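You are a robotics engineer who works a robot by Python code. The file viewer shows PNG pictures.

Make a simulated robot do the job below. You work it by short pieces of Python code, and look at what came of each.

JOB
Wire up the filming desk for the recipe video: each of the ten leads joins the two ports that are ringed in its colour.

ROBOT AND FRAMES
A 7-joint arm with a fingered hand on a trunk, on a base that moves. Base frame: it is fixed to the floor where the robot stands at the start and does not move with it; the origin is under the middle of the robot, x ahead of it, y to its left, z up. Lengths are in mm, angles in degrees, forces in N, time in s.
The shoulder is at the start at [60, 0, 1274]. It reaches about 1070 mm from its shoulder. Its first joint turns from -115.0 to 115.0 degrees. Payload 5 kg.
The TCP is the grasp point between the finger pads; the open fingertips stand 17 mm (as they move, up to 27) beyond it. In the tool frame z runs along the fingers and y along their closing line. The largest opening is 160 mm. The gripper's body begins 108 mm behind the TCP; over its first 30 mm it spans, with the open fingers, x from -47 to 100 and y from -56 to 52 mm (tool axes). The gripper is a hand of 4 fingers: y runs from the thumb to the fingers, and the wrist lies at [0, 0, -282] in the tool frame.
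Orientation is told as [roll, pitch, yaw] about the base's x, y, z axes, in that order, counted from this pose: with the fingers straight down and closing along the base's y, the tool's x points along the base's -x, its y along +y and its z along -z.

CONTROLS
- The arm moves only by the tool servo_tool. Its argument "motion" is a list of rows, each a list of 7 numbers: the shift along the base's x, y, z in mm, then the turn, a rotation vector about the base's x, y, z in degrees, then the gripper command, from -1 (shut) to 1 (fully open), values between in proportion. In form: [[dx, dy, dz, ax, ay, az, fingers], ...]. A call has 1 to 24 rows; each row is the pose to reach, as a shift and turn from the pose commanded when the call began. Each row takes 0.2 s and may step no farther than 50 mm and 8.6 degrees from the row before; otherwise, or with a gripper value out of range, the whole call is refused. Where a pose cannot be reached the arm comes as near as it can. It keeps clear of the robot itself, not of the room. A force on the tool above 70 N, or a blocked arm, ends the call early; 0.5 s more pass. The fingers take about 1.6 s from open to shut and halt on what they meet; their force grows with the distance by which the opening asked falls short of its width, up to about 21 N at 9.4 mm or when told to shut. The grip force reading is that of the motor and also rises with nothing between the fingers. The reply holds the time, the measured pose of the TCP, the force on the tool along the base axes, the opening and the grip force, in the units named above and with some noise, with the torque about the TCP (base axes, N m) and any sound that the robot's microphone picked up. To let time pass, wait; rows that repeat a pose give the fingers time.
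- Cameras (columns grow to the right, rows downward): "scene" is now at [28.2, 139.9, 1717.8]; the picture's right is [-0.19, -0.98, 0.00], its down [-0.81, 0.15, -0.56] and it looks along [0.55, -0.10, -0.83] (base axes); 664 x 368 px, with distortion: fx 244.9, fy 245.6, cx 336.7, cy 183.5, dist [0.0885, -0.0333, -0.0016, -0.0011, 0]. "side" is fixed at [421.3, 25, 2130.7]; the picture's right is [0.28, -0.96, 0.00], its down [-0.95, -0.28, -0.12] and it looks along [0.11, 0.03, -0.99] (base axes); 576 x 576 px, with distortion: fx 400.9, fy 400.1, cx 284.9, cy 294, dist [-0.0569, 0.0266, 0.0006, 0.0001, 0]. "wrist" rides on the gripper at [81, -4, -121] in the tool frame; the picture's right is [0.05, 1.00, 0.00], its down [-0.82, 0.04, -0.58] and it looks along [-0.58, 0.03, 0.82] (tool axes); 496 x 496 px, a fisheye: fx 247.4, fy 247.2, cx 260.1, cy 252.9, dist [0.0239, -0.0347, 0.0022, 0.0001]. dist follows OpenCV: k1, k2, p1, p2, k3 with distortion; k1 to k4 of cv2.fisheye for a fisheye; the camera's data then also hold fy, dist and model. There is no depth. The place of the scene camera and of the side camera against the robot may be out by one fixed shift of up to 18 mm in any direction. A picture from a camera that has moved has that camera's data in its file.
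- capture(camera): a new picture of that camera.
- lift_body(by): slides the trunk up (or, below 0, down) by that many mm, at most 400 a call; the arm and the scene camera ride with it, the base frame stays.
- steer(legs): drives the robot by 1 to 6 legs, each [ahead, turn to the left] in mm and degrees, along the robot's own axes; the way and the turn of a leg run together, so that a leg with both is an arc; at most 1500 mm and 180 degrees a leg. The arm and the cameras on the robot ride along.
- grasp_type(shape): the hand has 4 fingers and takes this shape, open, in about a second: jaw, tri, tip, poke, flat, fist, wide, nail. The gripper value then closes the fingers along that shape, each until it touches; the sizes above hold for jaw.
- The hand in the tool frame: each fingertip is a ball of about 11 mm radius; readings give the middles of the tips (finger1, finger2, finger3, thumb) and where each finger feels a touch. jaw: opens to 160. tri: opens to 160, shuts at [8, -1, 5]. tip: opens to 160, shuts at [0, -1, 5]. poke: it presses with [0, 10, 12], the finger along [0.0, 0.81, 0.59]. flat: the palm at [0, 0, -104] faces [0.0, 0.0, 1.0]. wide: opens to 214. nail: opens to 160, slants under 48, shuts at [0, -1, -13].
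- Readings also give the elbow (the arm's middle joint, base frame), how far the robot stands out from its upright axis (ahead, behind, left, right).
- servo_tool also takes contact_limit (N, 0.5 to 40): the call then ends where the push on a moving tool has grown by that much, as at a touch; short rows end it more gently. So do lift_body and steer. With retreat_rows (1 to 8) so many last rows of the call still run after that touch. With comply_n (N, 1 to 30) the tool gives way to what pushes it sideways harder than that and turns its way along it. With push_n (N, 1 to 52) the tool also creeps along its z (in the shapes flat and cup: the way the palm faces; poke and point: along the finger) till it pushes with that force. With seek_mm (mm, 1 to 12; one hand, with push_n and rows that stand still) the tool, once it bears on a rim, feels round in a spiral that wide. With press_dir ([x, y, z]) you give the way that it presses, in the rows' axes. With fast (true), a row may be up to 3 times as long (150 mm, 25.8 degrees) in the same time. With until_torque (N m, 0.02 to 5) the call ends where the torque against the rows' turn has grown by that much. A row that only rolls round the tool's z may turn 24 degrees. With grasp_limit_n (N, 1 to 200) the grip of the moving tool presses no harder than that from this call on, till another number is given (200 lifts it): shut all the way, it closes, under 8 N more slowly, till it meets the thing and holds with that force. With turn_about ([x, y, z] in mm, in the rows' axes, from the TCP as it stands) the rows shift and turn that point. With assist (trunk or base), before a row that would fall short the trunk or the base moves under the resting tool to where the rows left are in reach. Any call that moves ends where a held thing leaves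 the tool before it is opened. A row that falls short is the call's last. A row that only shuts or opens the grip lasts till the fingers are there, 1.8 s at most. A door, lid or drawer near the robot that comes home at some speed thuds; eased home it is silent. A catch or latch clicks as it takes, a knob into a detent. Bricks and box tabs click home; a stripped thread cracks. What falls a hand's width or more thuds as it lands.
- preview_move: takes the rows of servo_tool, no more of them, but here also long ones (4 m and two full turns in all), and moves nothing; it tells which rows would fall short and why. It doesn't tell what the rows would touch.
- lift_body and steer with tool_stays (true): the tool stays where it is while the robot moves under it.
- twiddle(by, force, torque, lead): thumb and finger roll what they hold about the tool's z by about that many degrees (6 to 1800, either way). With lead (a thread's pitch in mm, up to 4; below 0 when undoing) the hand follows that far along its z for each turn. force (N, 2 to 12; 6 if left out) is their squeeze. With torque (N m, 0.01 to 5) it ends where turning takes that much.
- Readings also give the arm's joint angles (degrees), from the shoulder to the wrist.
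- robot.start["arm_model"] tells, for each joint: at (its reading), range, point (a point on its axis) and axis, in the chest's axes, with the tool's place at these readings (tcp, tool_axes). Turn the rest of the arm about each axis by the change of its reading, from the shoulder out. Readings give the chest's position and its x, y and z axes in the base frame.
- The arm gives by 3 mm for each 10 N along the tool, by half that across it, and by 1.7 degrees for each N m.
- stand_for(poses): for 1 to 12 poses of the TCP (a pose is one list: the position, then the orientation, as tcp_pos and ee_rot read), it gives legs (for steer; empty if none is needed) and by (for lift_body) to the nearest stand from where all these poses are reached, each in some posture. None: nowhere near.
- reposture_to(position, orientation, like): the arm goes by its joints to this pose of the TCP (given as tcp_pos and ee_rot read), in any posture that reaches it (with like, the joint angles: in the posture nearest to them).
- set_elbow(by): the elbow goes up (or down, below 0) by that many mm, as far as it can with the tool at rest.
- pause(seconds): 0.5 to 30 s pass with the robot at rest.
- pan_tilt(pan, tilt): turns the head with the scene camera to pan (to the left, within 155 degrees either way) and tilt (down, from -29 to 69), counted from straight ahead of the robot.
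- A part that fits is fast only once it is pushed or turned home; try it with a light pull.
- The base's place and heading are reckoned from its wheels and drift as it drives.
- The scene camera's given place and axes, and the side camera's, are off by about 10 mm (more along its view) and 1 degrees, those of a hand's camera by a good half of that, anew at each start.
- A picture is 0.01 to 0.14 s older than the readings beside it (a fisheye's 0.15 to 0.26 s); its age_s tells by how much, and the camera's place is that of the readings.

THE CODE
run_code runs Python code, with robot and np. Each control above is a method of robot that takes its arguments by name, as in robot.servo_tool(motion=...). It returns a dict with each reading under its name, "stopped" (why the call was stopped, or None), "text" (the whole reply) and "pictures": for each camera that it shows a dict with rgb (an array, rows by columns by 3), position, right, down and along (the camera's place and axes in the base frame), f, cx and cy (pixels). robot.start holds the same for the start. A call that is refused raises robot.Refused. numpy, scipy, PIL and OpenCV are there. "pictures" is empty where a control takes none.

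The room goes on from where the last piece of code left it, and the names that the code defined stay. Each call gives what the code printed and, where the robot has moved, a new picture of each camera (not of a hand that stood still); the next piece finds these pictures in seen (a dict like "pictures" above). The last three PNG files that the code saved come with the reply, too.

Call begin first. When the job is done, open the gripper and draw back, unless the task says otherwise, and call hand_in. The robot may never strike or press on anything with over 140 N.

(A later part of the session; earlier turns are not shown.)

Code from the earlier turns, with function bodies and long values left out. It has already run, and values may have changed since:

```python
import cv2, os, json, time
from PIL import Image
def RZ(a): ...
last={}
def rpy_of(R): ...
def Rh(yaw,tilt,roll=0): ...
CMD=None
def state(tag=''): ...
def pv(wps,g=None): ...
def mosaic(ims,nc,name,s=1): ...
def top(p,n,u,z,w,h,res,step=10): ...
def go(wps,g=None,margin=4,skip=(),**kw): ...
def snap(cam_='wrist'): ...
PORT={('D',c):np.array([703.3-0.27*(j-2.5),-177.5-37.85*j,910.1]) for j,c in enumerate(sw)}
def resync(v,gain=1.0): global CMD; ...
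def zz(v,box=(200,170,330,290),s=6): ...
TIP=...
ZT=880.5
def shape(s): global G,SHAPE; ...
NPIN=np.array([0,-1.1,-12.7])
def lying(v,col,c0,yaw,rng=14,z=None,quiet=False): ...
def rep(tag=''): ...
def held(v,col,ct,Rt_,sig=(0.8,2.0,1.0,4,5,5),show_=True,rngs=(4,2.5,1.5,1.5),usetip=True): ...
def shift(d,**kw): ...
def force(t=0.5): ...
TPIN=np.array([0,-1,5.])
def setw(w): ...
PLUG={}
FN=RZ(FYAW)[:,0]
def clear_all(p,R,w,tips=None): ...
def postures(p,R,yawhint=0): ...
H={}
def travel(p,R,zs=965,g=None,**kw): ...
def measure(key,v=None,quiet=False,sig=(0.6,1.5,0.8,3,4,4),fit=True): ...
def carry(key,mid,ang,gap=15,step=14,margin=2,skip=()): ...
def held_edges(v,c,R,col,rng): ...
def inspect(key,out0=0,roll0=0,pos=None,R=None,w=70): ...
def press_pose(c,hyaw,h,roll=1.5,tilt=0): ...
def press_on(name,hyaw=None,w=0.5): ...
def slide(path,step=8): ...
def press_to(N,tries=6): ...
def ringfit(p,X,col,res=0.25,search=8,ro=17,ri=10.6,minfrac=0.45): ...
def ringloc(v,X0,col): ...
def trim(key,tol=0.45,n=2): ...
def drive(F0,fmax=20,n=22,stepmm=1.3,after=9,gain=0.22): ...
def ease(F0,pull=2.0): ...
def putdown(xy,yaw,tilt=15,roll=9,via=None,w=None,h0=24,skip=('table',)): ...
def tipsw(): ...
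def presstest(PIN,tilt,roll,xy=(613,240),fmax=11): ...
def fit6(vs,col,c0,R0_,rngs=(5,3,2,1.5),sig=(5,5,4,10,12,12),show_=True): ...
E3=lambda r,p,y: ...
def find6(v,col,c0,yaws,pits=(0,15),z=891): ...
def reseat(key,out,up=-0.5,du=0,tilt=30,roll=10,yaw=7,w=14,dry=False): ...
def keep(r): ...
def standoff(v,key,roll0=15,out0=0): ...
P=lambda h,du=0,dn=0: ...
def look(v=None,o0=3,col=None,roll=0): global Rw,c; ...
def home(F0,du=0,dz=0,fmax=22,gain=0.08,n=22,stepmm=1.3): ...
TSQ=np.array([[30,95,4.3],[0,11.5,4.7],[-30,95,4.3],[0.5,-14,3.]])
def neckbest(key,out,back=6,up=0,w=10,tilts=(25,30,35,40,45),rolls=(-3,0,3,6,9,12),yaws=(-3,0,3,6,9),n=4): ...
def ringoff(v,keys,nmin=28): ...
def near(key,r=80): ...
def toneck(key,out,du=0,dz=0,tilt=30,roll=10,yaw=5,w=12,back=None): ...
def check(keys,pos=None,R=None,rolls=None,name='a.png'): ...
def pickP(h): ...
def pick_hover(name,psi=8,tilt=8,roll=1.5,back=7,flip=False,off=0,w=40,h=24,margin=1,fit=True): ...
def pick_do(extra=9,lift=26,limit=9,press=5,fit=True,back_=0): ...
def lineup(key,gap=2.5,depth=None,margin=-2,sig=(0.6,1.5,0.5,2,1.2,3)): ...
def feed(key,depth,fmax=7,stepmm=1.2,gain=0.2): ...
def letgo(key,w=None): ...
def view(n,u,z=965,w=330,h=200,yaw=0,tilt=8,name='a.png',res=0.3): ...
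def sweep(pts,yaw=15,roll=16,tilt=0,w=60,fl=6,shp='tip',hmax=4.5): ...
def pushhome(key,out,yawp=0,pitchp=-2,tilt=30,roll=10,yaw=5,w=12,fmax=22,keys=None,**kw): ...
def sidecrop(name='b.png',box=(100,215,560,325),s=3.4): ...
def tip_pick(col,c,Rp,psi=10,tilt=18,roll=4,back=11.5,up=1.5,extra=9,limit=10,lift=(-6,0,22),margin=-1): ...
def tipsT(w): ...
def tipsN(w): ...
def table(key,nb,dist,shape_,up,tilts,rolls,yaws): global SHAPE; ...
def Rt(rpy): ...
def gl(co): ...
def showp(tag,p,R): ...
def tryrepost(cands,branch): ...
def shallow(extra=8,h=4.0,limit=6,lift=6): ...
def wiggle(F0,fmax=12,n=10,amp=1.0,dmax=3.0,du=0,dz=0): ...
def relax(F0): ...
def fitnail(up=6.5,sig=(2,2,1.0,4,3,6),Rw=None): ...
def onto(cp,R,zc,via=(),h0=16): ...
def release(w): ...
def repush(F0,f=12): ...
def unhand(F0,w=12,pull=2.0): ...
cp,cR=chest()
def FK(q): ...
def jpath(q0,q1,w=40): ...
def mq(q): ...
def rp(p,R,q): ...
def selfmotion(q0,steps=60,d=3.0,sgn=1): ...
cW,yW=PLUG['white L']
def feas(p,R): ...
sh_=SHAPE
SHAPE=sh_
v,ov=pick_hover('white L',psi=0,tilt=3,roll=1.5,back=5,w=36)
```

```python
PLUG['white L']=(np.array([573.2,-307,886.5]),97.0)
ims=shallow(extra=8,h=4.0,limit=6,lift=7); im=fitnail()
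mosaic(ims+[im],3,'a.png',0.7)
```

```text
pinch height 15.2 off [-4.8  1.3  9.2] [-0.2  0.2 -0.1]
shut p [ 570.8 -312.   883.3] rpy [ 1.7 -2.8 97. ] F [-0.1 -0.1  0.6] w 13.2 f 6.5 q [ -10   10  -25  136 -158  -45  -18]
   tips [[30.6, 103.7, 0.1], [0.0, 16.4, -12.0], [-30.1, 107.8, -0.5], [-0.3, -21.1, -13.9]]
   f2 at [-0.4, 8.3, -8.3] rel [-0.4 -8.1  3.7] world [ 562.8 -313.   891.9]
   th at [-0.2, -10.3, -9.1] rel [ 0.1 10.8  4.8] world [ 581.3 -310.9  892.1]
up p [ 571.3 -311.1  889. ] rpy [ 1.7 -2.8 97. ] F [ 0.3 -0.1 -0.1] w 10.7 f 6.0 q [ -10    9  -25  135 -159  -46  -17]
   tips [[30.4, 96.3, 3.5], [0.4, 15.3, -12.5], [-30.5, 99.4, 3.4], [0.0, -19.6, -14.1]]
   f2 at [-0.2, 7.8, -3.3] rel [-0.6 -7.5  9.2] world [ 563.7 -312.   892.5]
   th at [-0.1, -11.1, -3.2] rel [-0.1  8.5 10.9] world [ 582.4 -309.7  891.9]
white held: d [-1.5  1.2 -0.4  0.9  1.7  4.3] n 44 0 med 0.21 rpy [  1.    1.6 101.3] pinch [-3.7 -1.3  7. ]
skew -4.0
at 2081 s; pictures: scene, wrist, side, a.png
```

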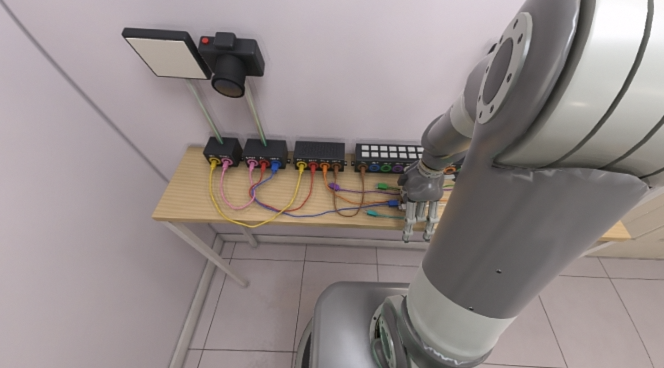

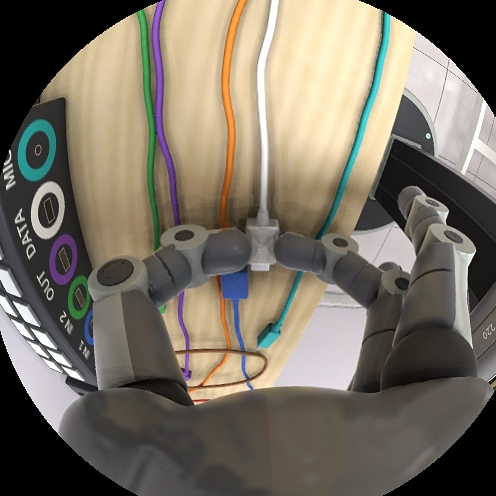

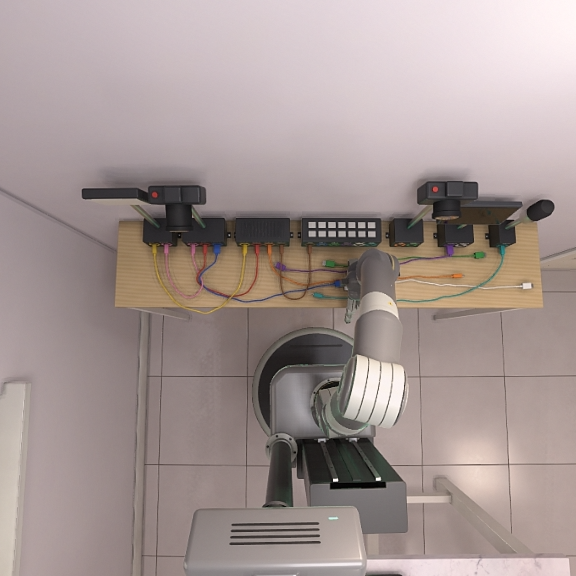

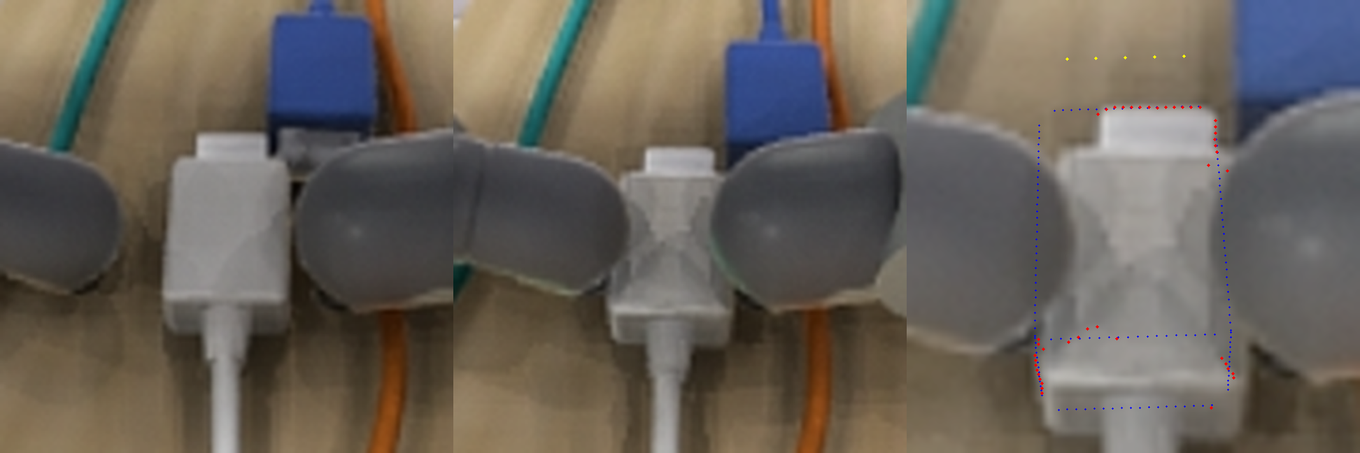

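```python
shift([0,0,-3.0],step=2); rep('low')
R=Rh(89,3,1.5); m=np.array([549.0,-308.5,0]); m[2]=(CMD[0]+CMD[1]@NPIN)[2]
go([(m-R@NPIN,R)],step=3,astep=2,margin=None,check=False); v1=snap(); rep('moved')
va,vb=release(27)
mosaic([cv2.resize(zz(x,(190,180,330,320),4),(560,560)) for x in (v1,va,vb)],3,'a.png',0.8)
Image.fromarray(top(vb,570,-290,886,200,120,0.2,20)).save('b.png')
```

```text
low p [ 571.9 -310.9  887.7] rpy [ 1.7 -2.8 97. ] F [-0.5 -0.2 -0.3] w 10.8 f 5.3 q [ -10    9  -25  135 -159  -46  -17]
   tips [[30.1, 95.0, 4.1], [0.4, 15.3, -12.5], [-29.1, 94.6, 4.2], [0.0, -19.6, -14.1]]
   f2 at [0.7, 7.6, -4.1] rel [ 0.3 -7.7  8.4] world [ 564.6 -312.8  892. ]
   th at [0.1, -11.1, -3.1] rel [ 0.1  8.5 11. ] world [ 583.  -309.8  890.5]
moved p [ 548.6 -306.5  887.5] rpy [ 1.7 -2.7 88.8] F [ 0.7 -0.5  3. ] w 10.9 f 5.4 q [ -11    6  -27  140 -160  -44   -8]
   tips [[30.1, 95.0, 4.1], [0.4, 15.3, -12.5], [-29.1, 94.6, 4.2], [0.0, -19.6, -14.1]]
   f2 at [-0.6, 7.4, -2.6] rel [-1.  -7.9  9.9] world [ 541.3 -305.9  890.3]
   th at [0.3, -11.2, -2.9] rel [ 0.3  8.4 11.2] world [ 559.9 -307.1  890. ]
at 2090 s; pictures: scene, wrist, side, a.png, b.png
```

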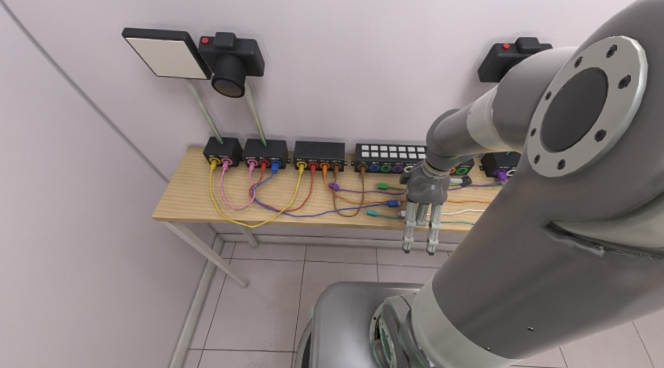

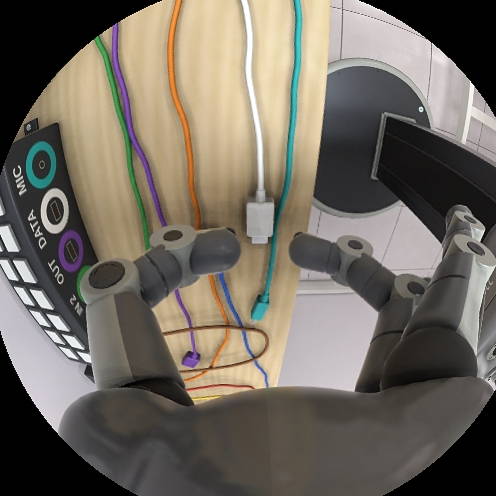

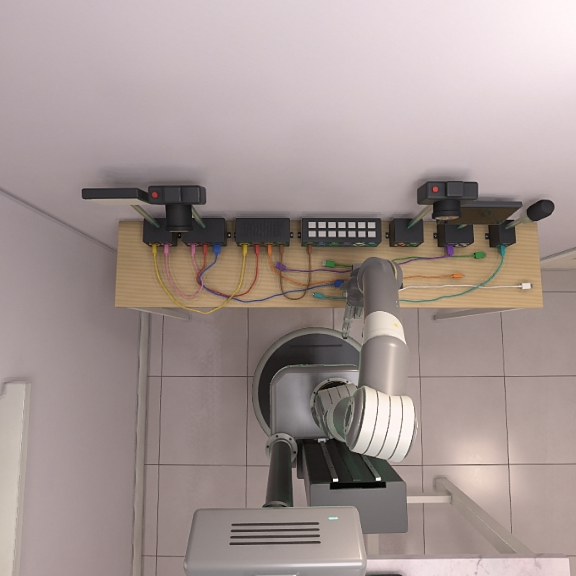

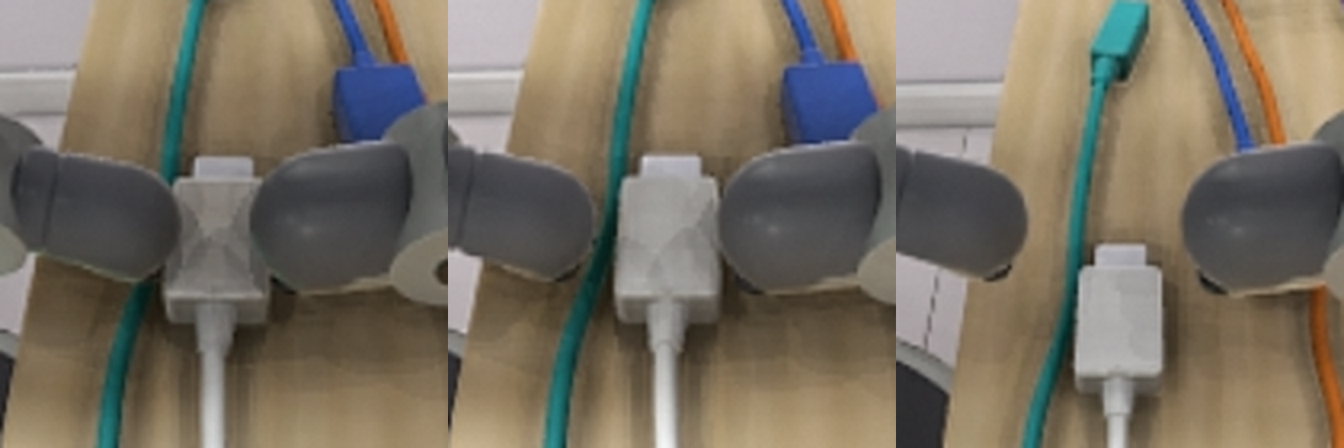

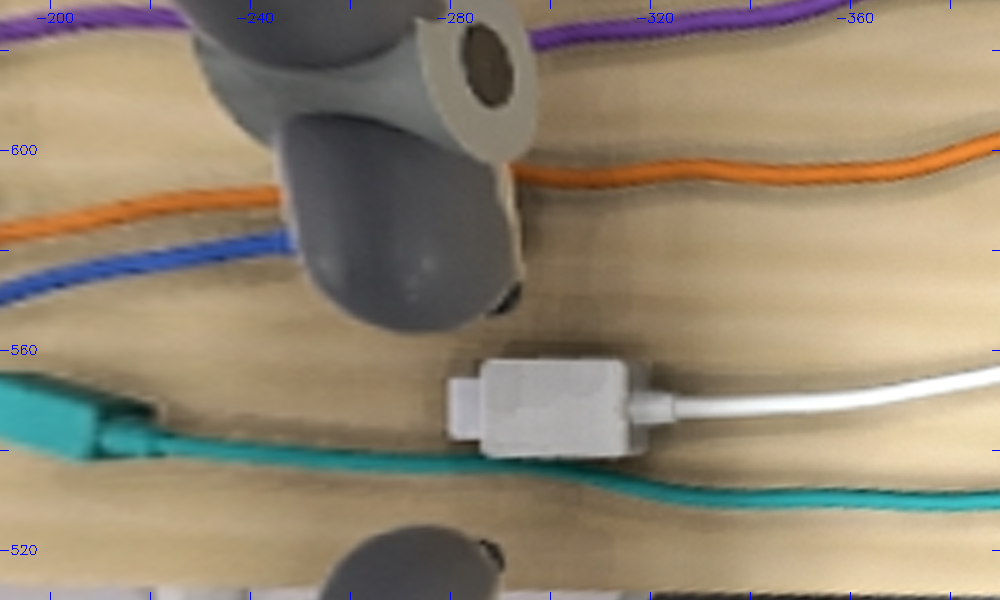

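```python
PLUG['white L']=(np.array([548.5,-303,886.5]),90.0)
go([((560,-310,965),Rh(70,3,5))],margin=2)
v0,v1=sweep([(577,-322),(600,-318),(613,-305),(615,-280),(614,-250)],yaw=50,roll=14,tilt=3,w=60,fl=5)
v=view(590,-275,z=968,w=300,h=190,yaw=30,tilt=8)
```

```text
thumb down at 3.5
   th at [8.2, -48.2, 18.7] rel [ 8.1 -5.9 14.6] world [ 572.9 -327.4  880. ]
swept p [ 581.3 -225.6  910.6] rpy [14.  -2.8 49.5] F [-0.5 -0.4  1.6] w 59.2 f 0.0 q [ -16   12  -23  129 -145  -61   37]
at 2111 s; pictures: scene, wrist, side, a.png
```

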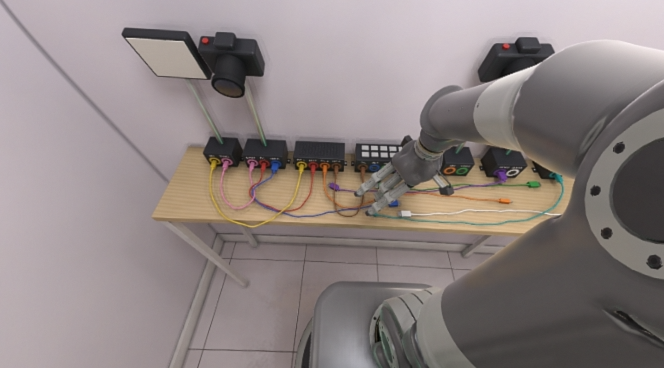

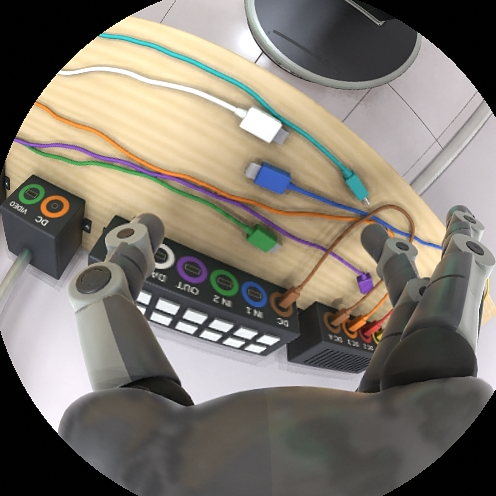

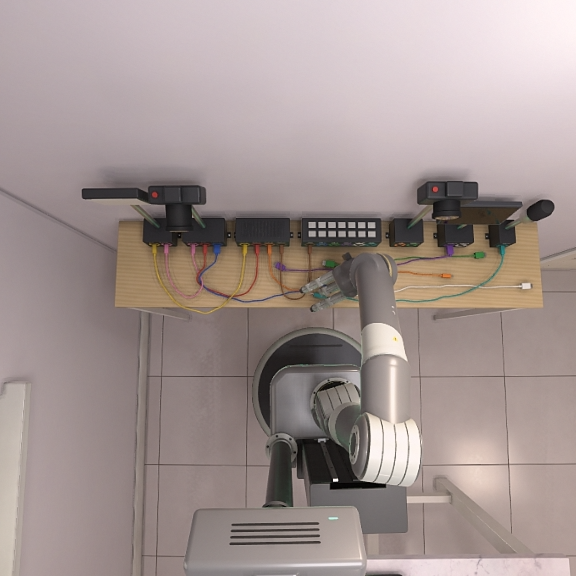

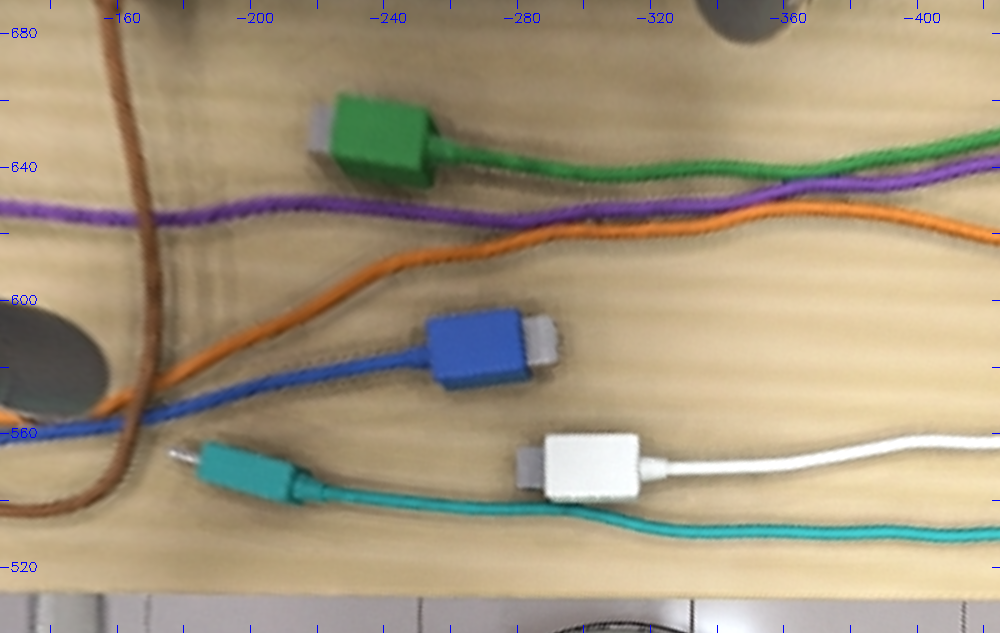

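```python
c,yaw,ov=lying(v,'white',(548.5,-303),90); PLUG['white L']=(c,yaw)
c,yaw,ov=lying(v,'blue',(584.5,-269),-85); PLUG['blue R']=(c,yaw)
v,ov=pick_hover('blue R',psi=0,tilt=3,roll=1.5,back=4,flip=True,off=-1.5,w=40)
Image.fromarray(ov).save('a.png')
```

```text
white lying at [ 549.4 -303.7  886.5] yaw 90.4 cover 0.93 n 51 med 0.46
blue lying at [ 584.7 -269.6  886.5] yaw -83.2 cover 0.79 n 44 med 0.1
blue lying at [ 583.6 -266.   886.5] yaw -82.6 cover 0.82 n 36 med 0.27
hover p [ 579.1 -264.3  902.6] rpy [ 1.6 -2.9 96.7] F [ 0.1 -0.3  0.1] w 39.5 f 0.0 q [ -18    7  -26  135 -159  -48   -7]
{}
at 2120 s; pictures: scene, wrist, side, a.png
```

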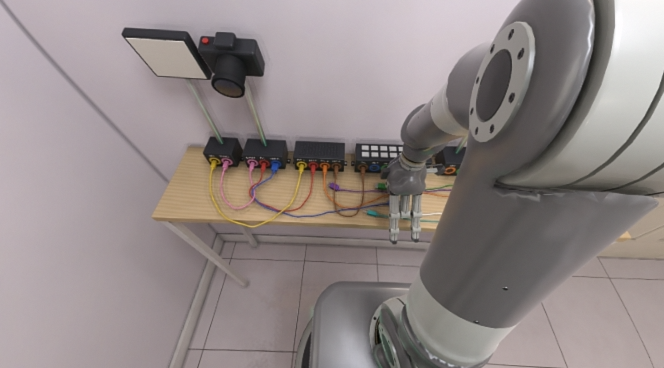

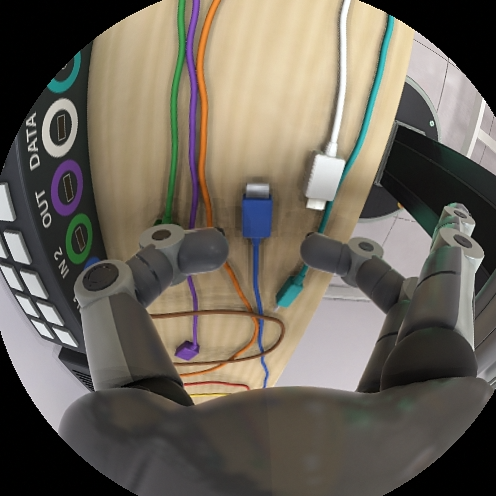

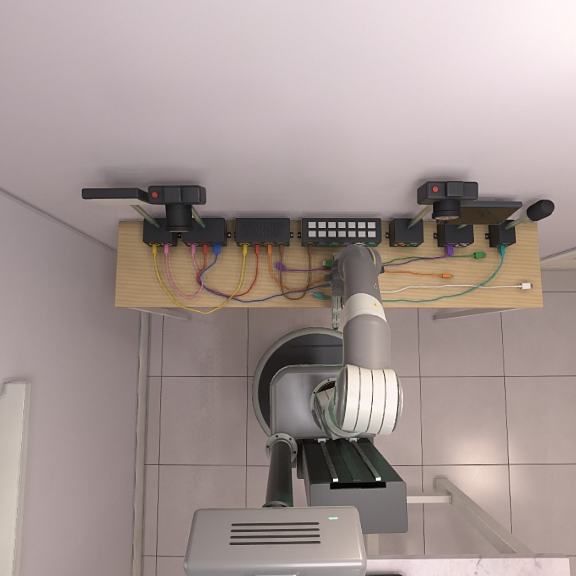

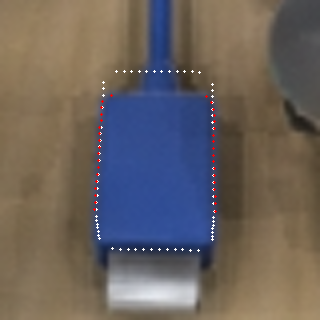

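```python
PLUG['blue R']=(np.array([584.0,-269.3,886.5]),-83.0)
ims=pick_do(extra=8,lift=24,limit=8,press=5); rep()
mosaic(ims,len(ims),'a.png',0.8)
```

```text
down: pinch height 11.6 off [-2.9 -0.9  5.6]
lifted p [ 580.6 -265.3  900.6] rpy [ 1.4 -3.2 97. ] F [-0.1 -0.1 -0.1] w 14.0 f 7.6 q [ -18    7  -26  135 -159  -48   -8]
blue held: d [-2.  -0.9  1.1 -0.3 -1.2  1.7] n 57 0 med 0.42 rpy [ -0.3  -0.9 -80.9] pinch [-2.   0.8  4.4]
skew 1.9
 p [ 580.6 -265.3  900.6] rpy [ 1.4 -3.2 97. ] F [-0.1 -0.1 -0.1] w 14.0 f 7.6 q [ -18    7  -26  135 -159  -48   -8]
   tips [[29.7, 96.1, 3.8], [-0.1, 16.0, -12.2], [-30.3, 94.9, 4.7], [-0.4, -20.7, -13.6]]
   f2 at [0.5, 7.7, -11.6] rel [ 0.6 -8.3  0.6] world [ 573.4 -267.3  912.3]
   th at [0.3, -11.1, -13.1] rel [0.7 9.6 0.5] world [ 592.1 -264.9  913.4]
at 2130 s; pictures: scene, wrist, side, a.png
```

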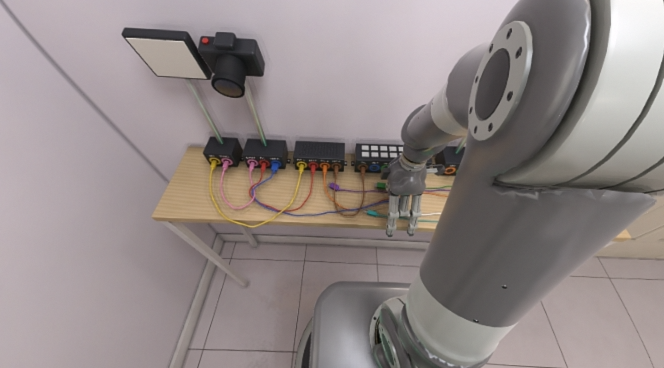

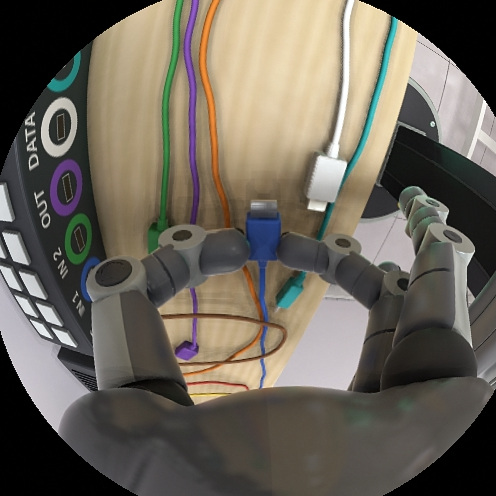

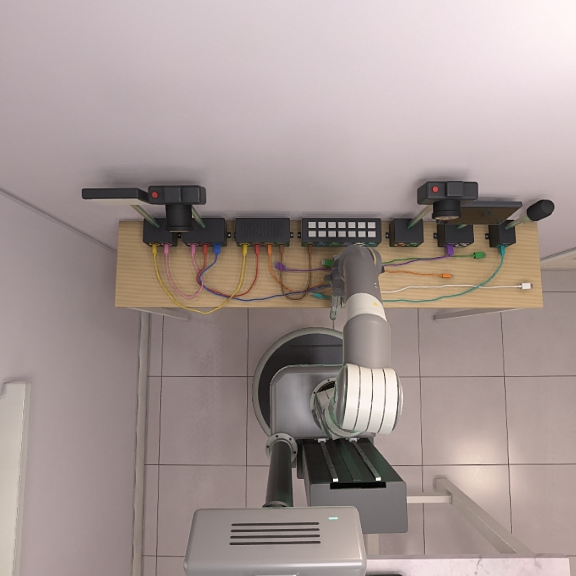

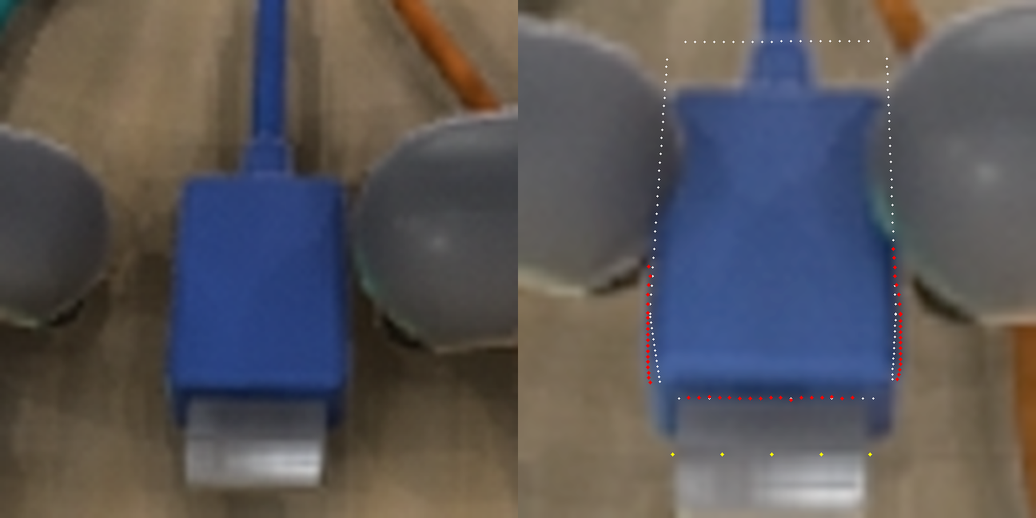

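```python
v=H['v']; mid=(v['tips'][1]+v['tips'][3])/2+[0,1,0]
ct,Rp,im=held(v,'blue',mid+H['Rp']@[6.8,-0.8,-5.2],H['Rp'],sig=(0.8,1.5,0.5,2,1,4),rngs=(2,1.5,1.5)); H.update(ct=ct,Rp=Rp)
c,yaw,ov=lying(v,'white',(549.4,-303.7),90.4,rng=5)
cp_=np.array([549.0,-303.5+3.0])
R=RZ(-94)@H['Rp'].T; print(rpy_of(R).round(1))
pz=np.array([cp_[0],cp_[1]-8,ZT+36])-R@H['ct']
v=onto(cp_,R,17.9,via=[(pz,R)])
mosaic([im,cv2.resize(zz(v,(200,170,320,290),4),(648,648))],2,'a.png',0.8)
```

```text
blue held: d [-0.2 -0.   0.1 -0.6 -0.1  0.2] n 59 0 med 0.37 rpy [ -0.9  -1.1 -80.7] pinch [-6.6  0.8  5.1]
white lying at [ 547.8 -304.7  886.5] yaw 92.5 cover 0.79 n 43 med 1.09
[ 0.5 -4.2 84. ]
plug rpy [  0.   0. -94.] {('th', 'table'): 11.3}
20.3:0.3 19.9:0.3 18.9:0.7 17.3:3.3 [ 549.6 -301.5  897.8]
at 2141 s; pictures: scene, wrist, side, a.png
```

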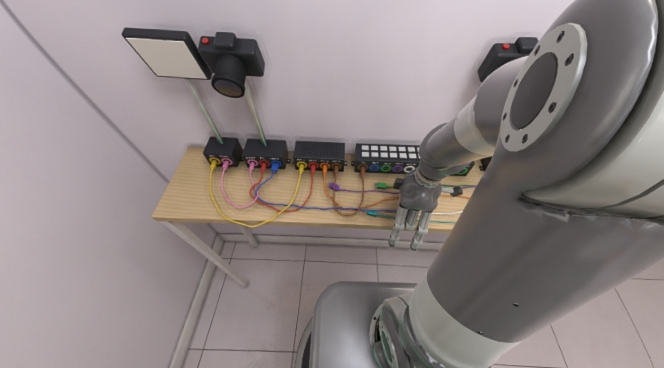

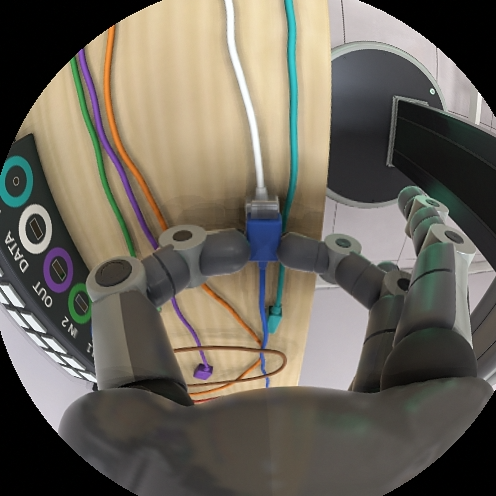

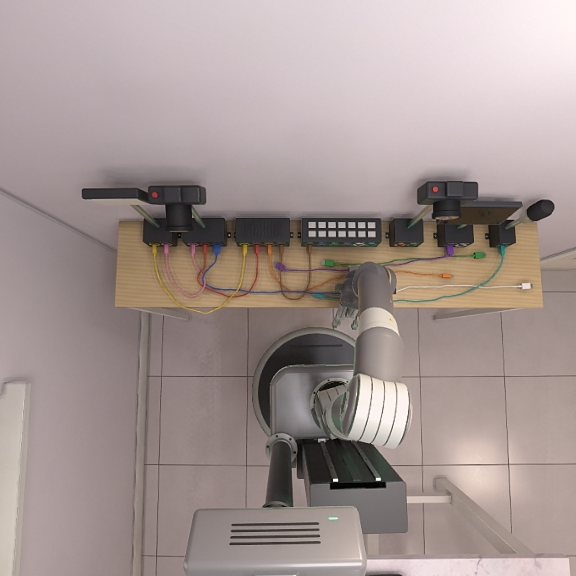

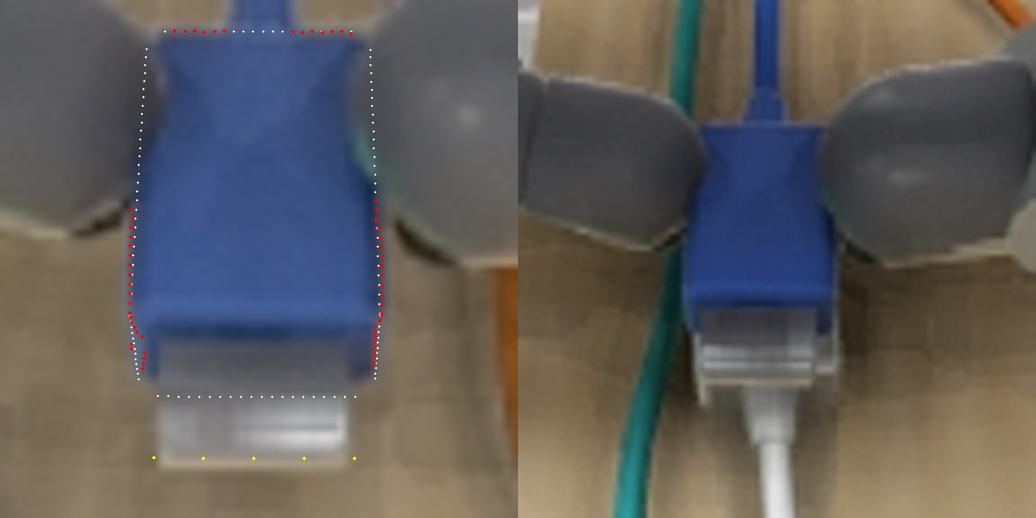

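```python
shift([0,0,0.5]); va,vb=release(27)
c,Rp,ims=fit6([vb],'blue',[549.6,-301.5,898.5],E3(0,0,-94),sig=(3,3,1,5,5,8)); BL=(c,Rp)
mosaic([cv2.resize(zz(x,(200,160,320,280),4),(480,480)) for x in (va,vb)]+[cv2.resize(ims[0],(480,480))],3,'a.png')
```

```text
blue at [ 548.4 -302.2  900.2] h 19.7 rpy [ -1.    0.5 -94.1] n 86 med 0.38
at 2147 s; pictures: scene, wrist, side, a.png
```

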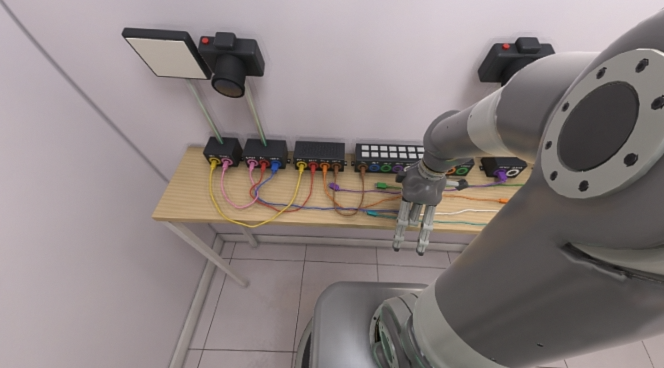

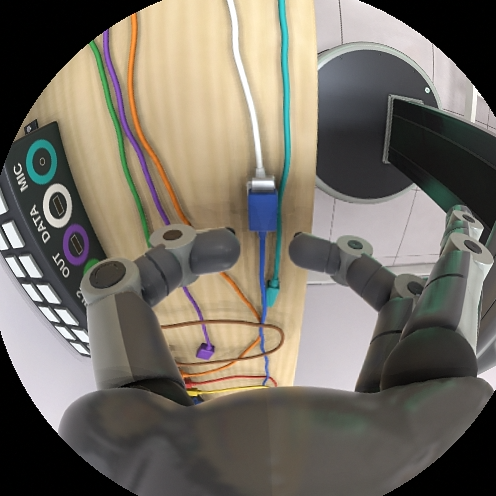

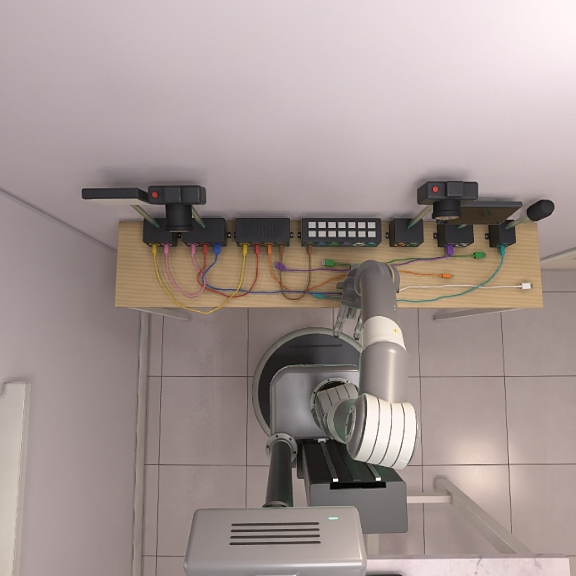

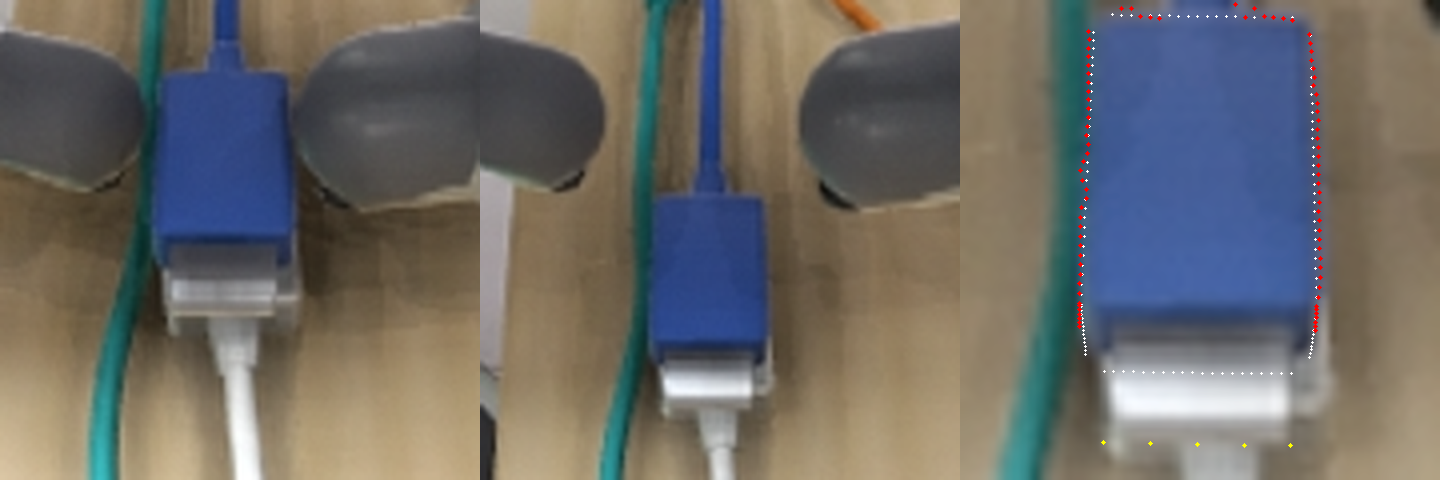

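```python
print(TIP); print(TSQ)
sh_=SHAPE; SHAPE='tip'
key=('D','blue')
tipsq=np.array([[30,97,3],[0,17.5,6.2],[-30,97,3],[0,-20,4.2]])
res=[]
for tilt in (26,30,34,38,42):
  for roll in (3,6,9,12):
    for yaw in (0,4,8,12):
        row=[]
        for depth in (4,TIP['blue'][0]):
            R=Rh(yaw,tilt,roll); m=PORT[key]-FN*(TIP['blue'][0]-depth+14+9.5); p=m-R@TPIN
            cl=clear_all(p,R,15); row.append((min(cl.values()) if cl else 12,list(cl.items())[:2]))
        res.append((row[0][0],row[1][0],tilt,roll,yaw,row[0][1],row[1][1]))
SHAPE=sh_
res.sort(key=lambda r:-(r[0]+0.5*r[1]))
for r in res[:14]: print(r)
print()
for r in res:
    if r[2] in (30,34) and r[3] in (6,9) and r[4] in (4,8,12): print(r)
```

```text
{'teal': (13.5, 3.5, 3.5), 'pink': (13.5, 3.5, 3.5), 'orange': (9, 5.5, 5.5), 'brown': (9, 5.5, 5.5), 'red': (9, 5.5, 5.5), 'yellow': (9, 5.5, 5.5), 'green': (9, 14, 4.5), 'blue': (9, 14, 4.5), 'purple': (9, 14, 4.5), 'white': (10, 12, 4.5)}
[[ 30.   95.    4.3]
 [  0.   11.5   4.7]
 [-30.   95.    4.3]
 [  0.5 -14.    3. ]]
(4.5, 2.6, 42, 12, 12, [(('f2', 'rDbrown'), 4.5), (('f2', 'pDbrown'), 5.6)], [(('f2', 'pDbrown'), 2.6), (('f2', 'rDbrown'), 3.1)])
(4.4, 2.4, 38, 12, 12, [(('f2', 'rDbrown'), 4.4), (('f2', 'pDbrown'), 5.2)], [(('f2', 'pDbrown'), 2.4), (('f2', 'rDbrown'), 3.2)])
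(4.3, 2.1, 34, 12, 12, [(('f2', 'rDbrown'), 4.3), (('f2', 'pDbrown'), 4.8)], [(('f2', 'pDbrown'), 2.1), (('f2', 'rDbrown'), 3.2)])
(4.2, 1.9, 30, 12, 12, [(('f2', 'rDbrown'), 4.2), (('f2', 'pDbrown'), 4.5)], [(('f2', 'pDbrown'), 1.9), (('f2', 'rDbrown'), 3.4)])
(4.1, 1.6, 26, 12, 12, [(('f2', 'pDbrown'), 4.1), (('f2', 'rDbrown'), 4.1)], [(('f2', 'pDbrown'), 1.6), (('f2', 'rDbrown'), 3.5)])
(3.6, 1.7, 42, 9, 12, [(('f2', 'rDbrown'), 3.6), (('f2', 'pDbrown'), 4.7)], [(('f2', 'rDbrown'), 1.7), (('f2', 'pDbrown'), 1.8)])
(3.6, 1.4, 42, 12, 8, [(('f2', 'rDbrown'), 3.6), (('f2', 'pDbrown'), 4.1)], [(('f2', 'pDbrown'), 1.4), (('f2', 'rDbrown'), 2.0)])
(3.4, 1.6, 38, 9, 12, [(('f2', 'rDbrown'), 3.4), (('f2', 'pDbrown'), 4.4)], [(('f2', 'pDbrown'), 1.6), (('f2', 'rDbrown'), 1.7)])
(3.5, 1.2, 38, 12, 8, [(('f2', 'rDbrown'), 3.5), (('f2', 'pDbrown'), 3.8)], [(('f2', 'pDbrown'), 1.2), (('f2', 'rDbrown'), 2.2)])
(3.2, 1.4, 34, 9, 12, [(('f2', 'rDbrown'), 3.2), (('f2', 'pDbrown'), 4.1)], [(('f2', 'pDbrown'), 1.4), (('f2', 'rDbrown'), 1.8)])
(3.4, 1.0, 34, 12, 8, [(('f2', 'pDbrown'), 3.4), (('f2', 'rDbrown'), 3.4)], [(('f2', 'pDbrown'), 1.0), (('f2', 'rDbrown'), 2.5)])
(3.1, 1.1, 30, 9, 12, [(('f2', 'rDbrown'), 3.1), (('f2', 'pDbrown'), 3.7)], [(('f2', 'pDbrown'), 1.1), (('f2', 'rDbrown'), 1.9)])
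(3.1, 0.9, 30, 12, 8, [(('f2', 'pDbrown'), 3.1), (('f2', 'rDbrown'), 3.4)], [(('f2', 'pDbrown'), 0.9), (('f2', 'rDbrown'), 2.7)])
(2.9, 0.7, 26, 9, 12, [(('f2', 'rDbrown'), 2.9), (('f2', 'pDbrown'), 3.4)], [(('f2', 'pDbrown'), 0.7), (('f2', 'rDbrown'), 2.1)])

(3.2, 1.4, 34, 9, 12, [(('f2', 'rDbrown'), 3.2), (('f2', 'pDbrown'), 4.1)], [(('f2', 'pDbrown'), 1.4), (('f2', 'rDbrown'), 1.8)])
(3.1, 1.1, 30, 9, 12, [(('f2', 'rDbrown'), 3.1), (('f2', 'pDbrown'), 3.7)], [(('f2', 'pDbrown'), 1.1), (('f2', 'rDbrown'), 1.9)])
(1.8, 0.2, 34, 6, 12, [(('f2', 'rDbrown'), 1.8), (('f2', 'pDbrown'), 3.3)], [(('f2', 'pDbrown'), 0.2), (('f2', 'rDbrown'), 0.5)])
(1.9, -0.2, 34, 9, 8, [(('f2', 'rDbrown'), 1.9), (('f2', 'pDbrown'), 2.7)], [(('f2', 'pDbrown'), -0.2), (('f2', 'rDbrown'), 1.1)])
(1.9, -0.5, 30, 9, 8, [(('f2', 'rDbrown'), 1.9), (('f2', 'pDbrown'), 2.4)], [(('f2', 'pDbrown'), -0.5), (('f2', 'rDbrown'), 1.3)])
(1.6, -0.2, 30, 6, 12, [(('f2', 'rDbrown'), 1.6), (('f2', 'pDbrown'), 3.0)], [(('f2', 'pDbrown'), -0.2), (('f2', 'rDbrown'), 0.6)])
(1.0, -1.9, 30, 9, 4, [(('f2', 'rDbrown'), 1.0), (('f2', 'pDbrown'), 1.1)], [(('f2', 'pDbrown'), -1.9), (('f2', 'rDbrown'), 0.9)])
(0.9, -1.7, 34, 9, 4, [(('f2', 'rDbrown'), 0.9), (('f2', 'pDbrown'), 1.4)], [(('f2', 'pDbrown'), -1.7), (('f2', 'rDbrown'), 0.6)])
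(0.5, -1.6, 34, 6, 8, [(('f2', 'rDbrown'), 0.5), (('f2', 'pDbrown'), 1.9)], [(('f2', 'pDbrown'), -1.6), (('f2', 'rDbrown'), -0.1)])
(0.4, -1.9, 30, 6, 8, [(('f2', 'rDbrown'), 0.4), (('f2', 'pDbrown'), 1.7)], [(('f2', 'pDbrown'), -1.9), (('f2', 'rDbrown'), 0.0)])
(-0.4, -3.3, 30, 6, 4, [(('f2', 'rDbrown'), -0.4), (('f2', 'pDbrown'), 0.0)], [(('f2', 'pDbrown'), -3.3), (('f2', 'rDbrown'), -0.4)])
(-0.5, -3.1, 34, 6, 4, [(('f2', 'rDbrown'), -0.5), (('f2', 'pDbrown'), 0.5)], [(('f2', 'pDbrown'), -3.1), (('f2', 'rDbrown'), -0.6)])
at 2147 s; pictures: none, as the robot has not moved
```

```python
def flipto(branch,ns=(590,620),us=(-250,-100,0),zs=(985,1020),oris=((0,20,20),(0,10,15),(30,15,15),(20,20,10),(0,25,10),(-20,20,10),(0,15,5),(-30,15,5)),cmin=48):
    q=np.array(last['joint angles']); cands=[]
    for n_ in ns:
      for u_ in us:
        for z_ in zs:
          for o_ in oris:
            p_=np.array([n_,u_,z_],float)
            for o in postures(p_,Rh(*o_)):
                if o[1]==branch and o[0] in (-25,0,25) and mq(o[2])>7:
                    d_,s_,c_=jpath(q,o[2],w=last['grip_width'])
                    if d_<170 and s_<30 and c_[0]>cmin: cands.append((d_,s_,c_,p_,o_,o[2]))
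    print(len(cands),'candidates')
    for c in sorted(cands,key=lambda c:-c[2][0]):
        try:
            rp(c[3],Rh(*c[4]),c[5]); print('ok',c[:5]); return True
        except robot.Refused as e: print('refused',c[3],c[4],c[5].round(0))
    return False
go([((560,-290,975),Rh(70,5,3)),((620,-110,990),Rh(20,20,10))],margin=5); state()
shape('tip'); setw(40)
flipto(1)
```

```text
p [ 620.5 -109.1  990.6] rpy [ 10.  -20.2  19.7] F [-0.3 -0.3 -0.7] w 26.6 f 0.1 q [ -20   -7  -11  137 -148  -39   72]
8 candidates
repost p [ 589.7 -100.1  984.1] rpy [  4.9 -14.9   0.1] F [ 0.  -0.5  0.1] w 41.4 f 0.0 q [-50 -10 -26 138 -21  42 -70]
ok (148, 0, (52.6, 'th', 'wall'), array([ 590., -100.,  985.]), (0, 15, 5))
at 2160 s; pictures: scene, wrist, side
```

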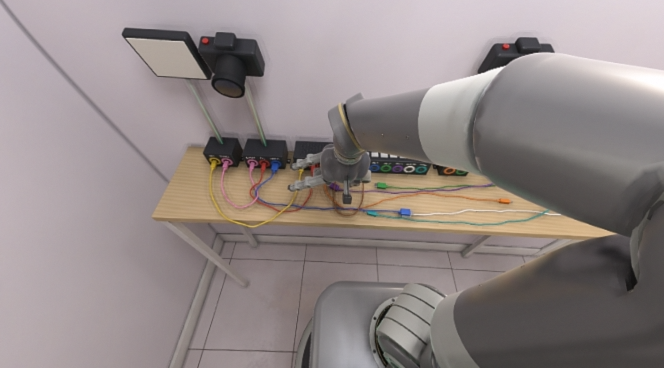

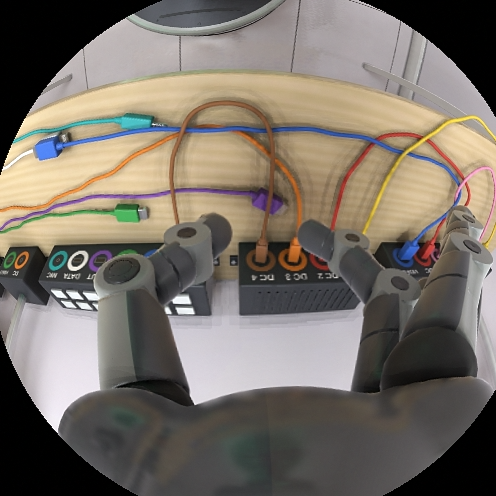

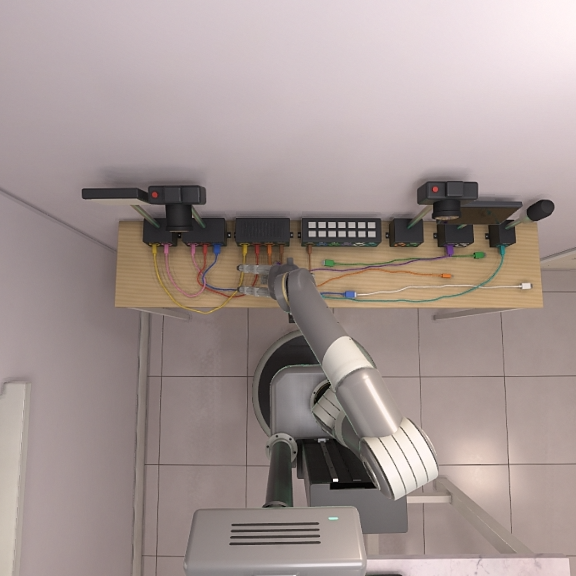

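```python
c,Rp=BL; c=np.r_[c[:2],ZT+18.2]
R=Rh(-85,28,6); m=c+RZ(-94)@[-9,0,0]; p=m-R@TPIN
print(feas(p,R),feas(p+[0,0,24],R),feas(p+[0,0,45],R),clear_all(p,R,25))
wp=[((580,-200,985),Rh(-45,8,3)),((550,-280,965),Rh(-85,12,5)),(p+[0,0,40],Rh(-85,24,6))]
wp=[(np.array(a,float),b) for a,b in wp]
print(pv(wp+[(p+[0,0,24],R),(p,R)]))
```

```text
{1: np.float64(-0.31069258026633406), -1: np.float64(-0.3390281246295217)} {1: np.float64(0.6760696918490794), -1: np.float64(0.6458016423415529)} {1: np.float64(1.7695440068306425), -1: np.float64(1.7385267910369748)} {('th', 'table'): 4.7, ('f2', 'table'): 9.5}
(17, 'every row is in reach')
at 2160 s; pictures: scene, wrist, side
```

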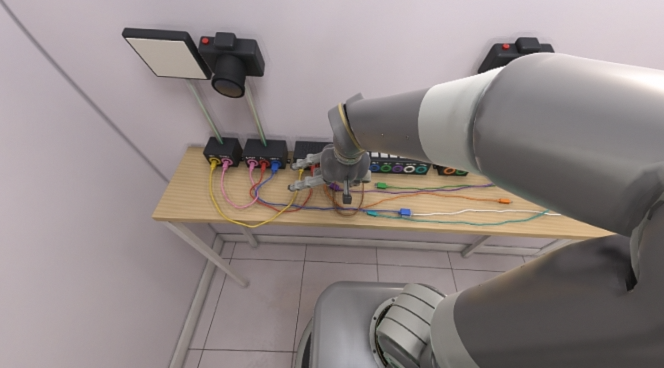

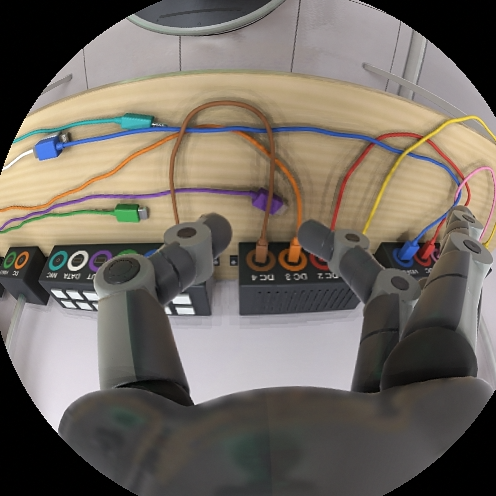

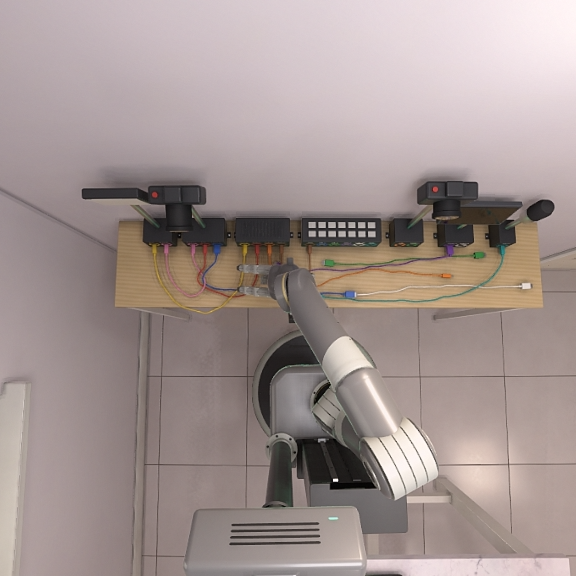

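```python
R=Rh(-86,26.5,6); p=m-R@TPIN
go(wp+[(p+[0,0,28],R)],margin=2,step=25,astep=6); setw(40); force(); v=snap(); resync(v,.8); state()
c,Rp,ims=fit6([v],'blue',c,E3(0,0,-94),sig=(3,3,0.7,3,3,6)); BL=(c,Rp)
mosaic([cv2.resize(zz(v,(190,170,330,310),4),(560,560)),cv2.resize(ims[0],(560,560))],2,'a.png')
```

```text
p [ 550.4 -291.   931.6] rpy [  6.1 -26.4 -86. ] F [ 0.1 -0.  -0.1] w 41.4 f 0.1 q [-26  -3 -12 146 -55  51  29]
blue at [ 550.3 -299.7  898.5] h 18.0 rpy [ -0.5   0.4 -93.8] n 131 med 0.16
at 2166 s; pictures: scene, wrist, side, a.png
```

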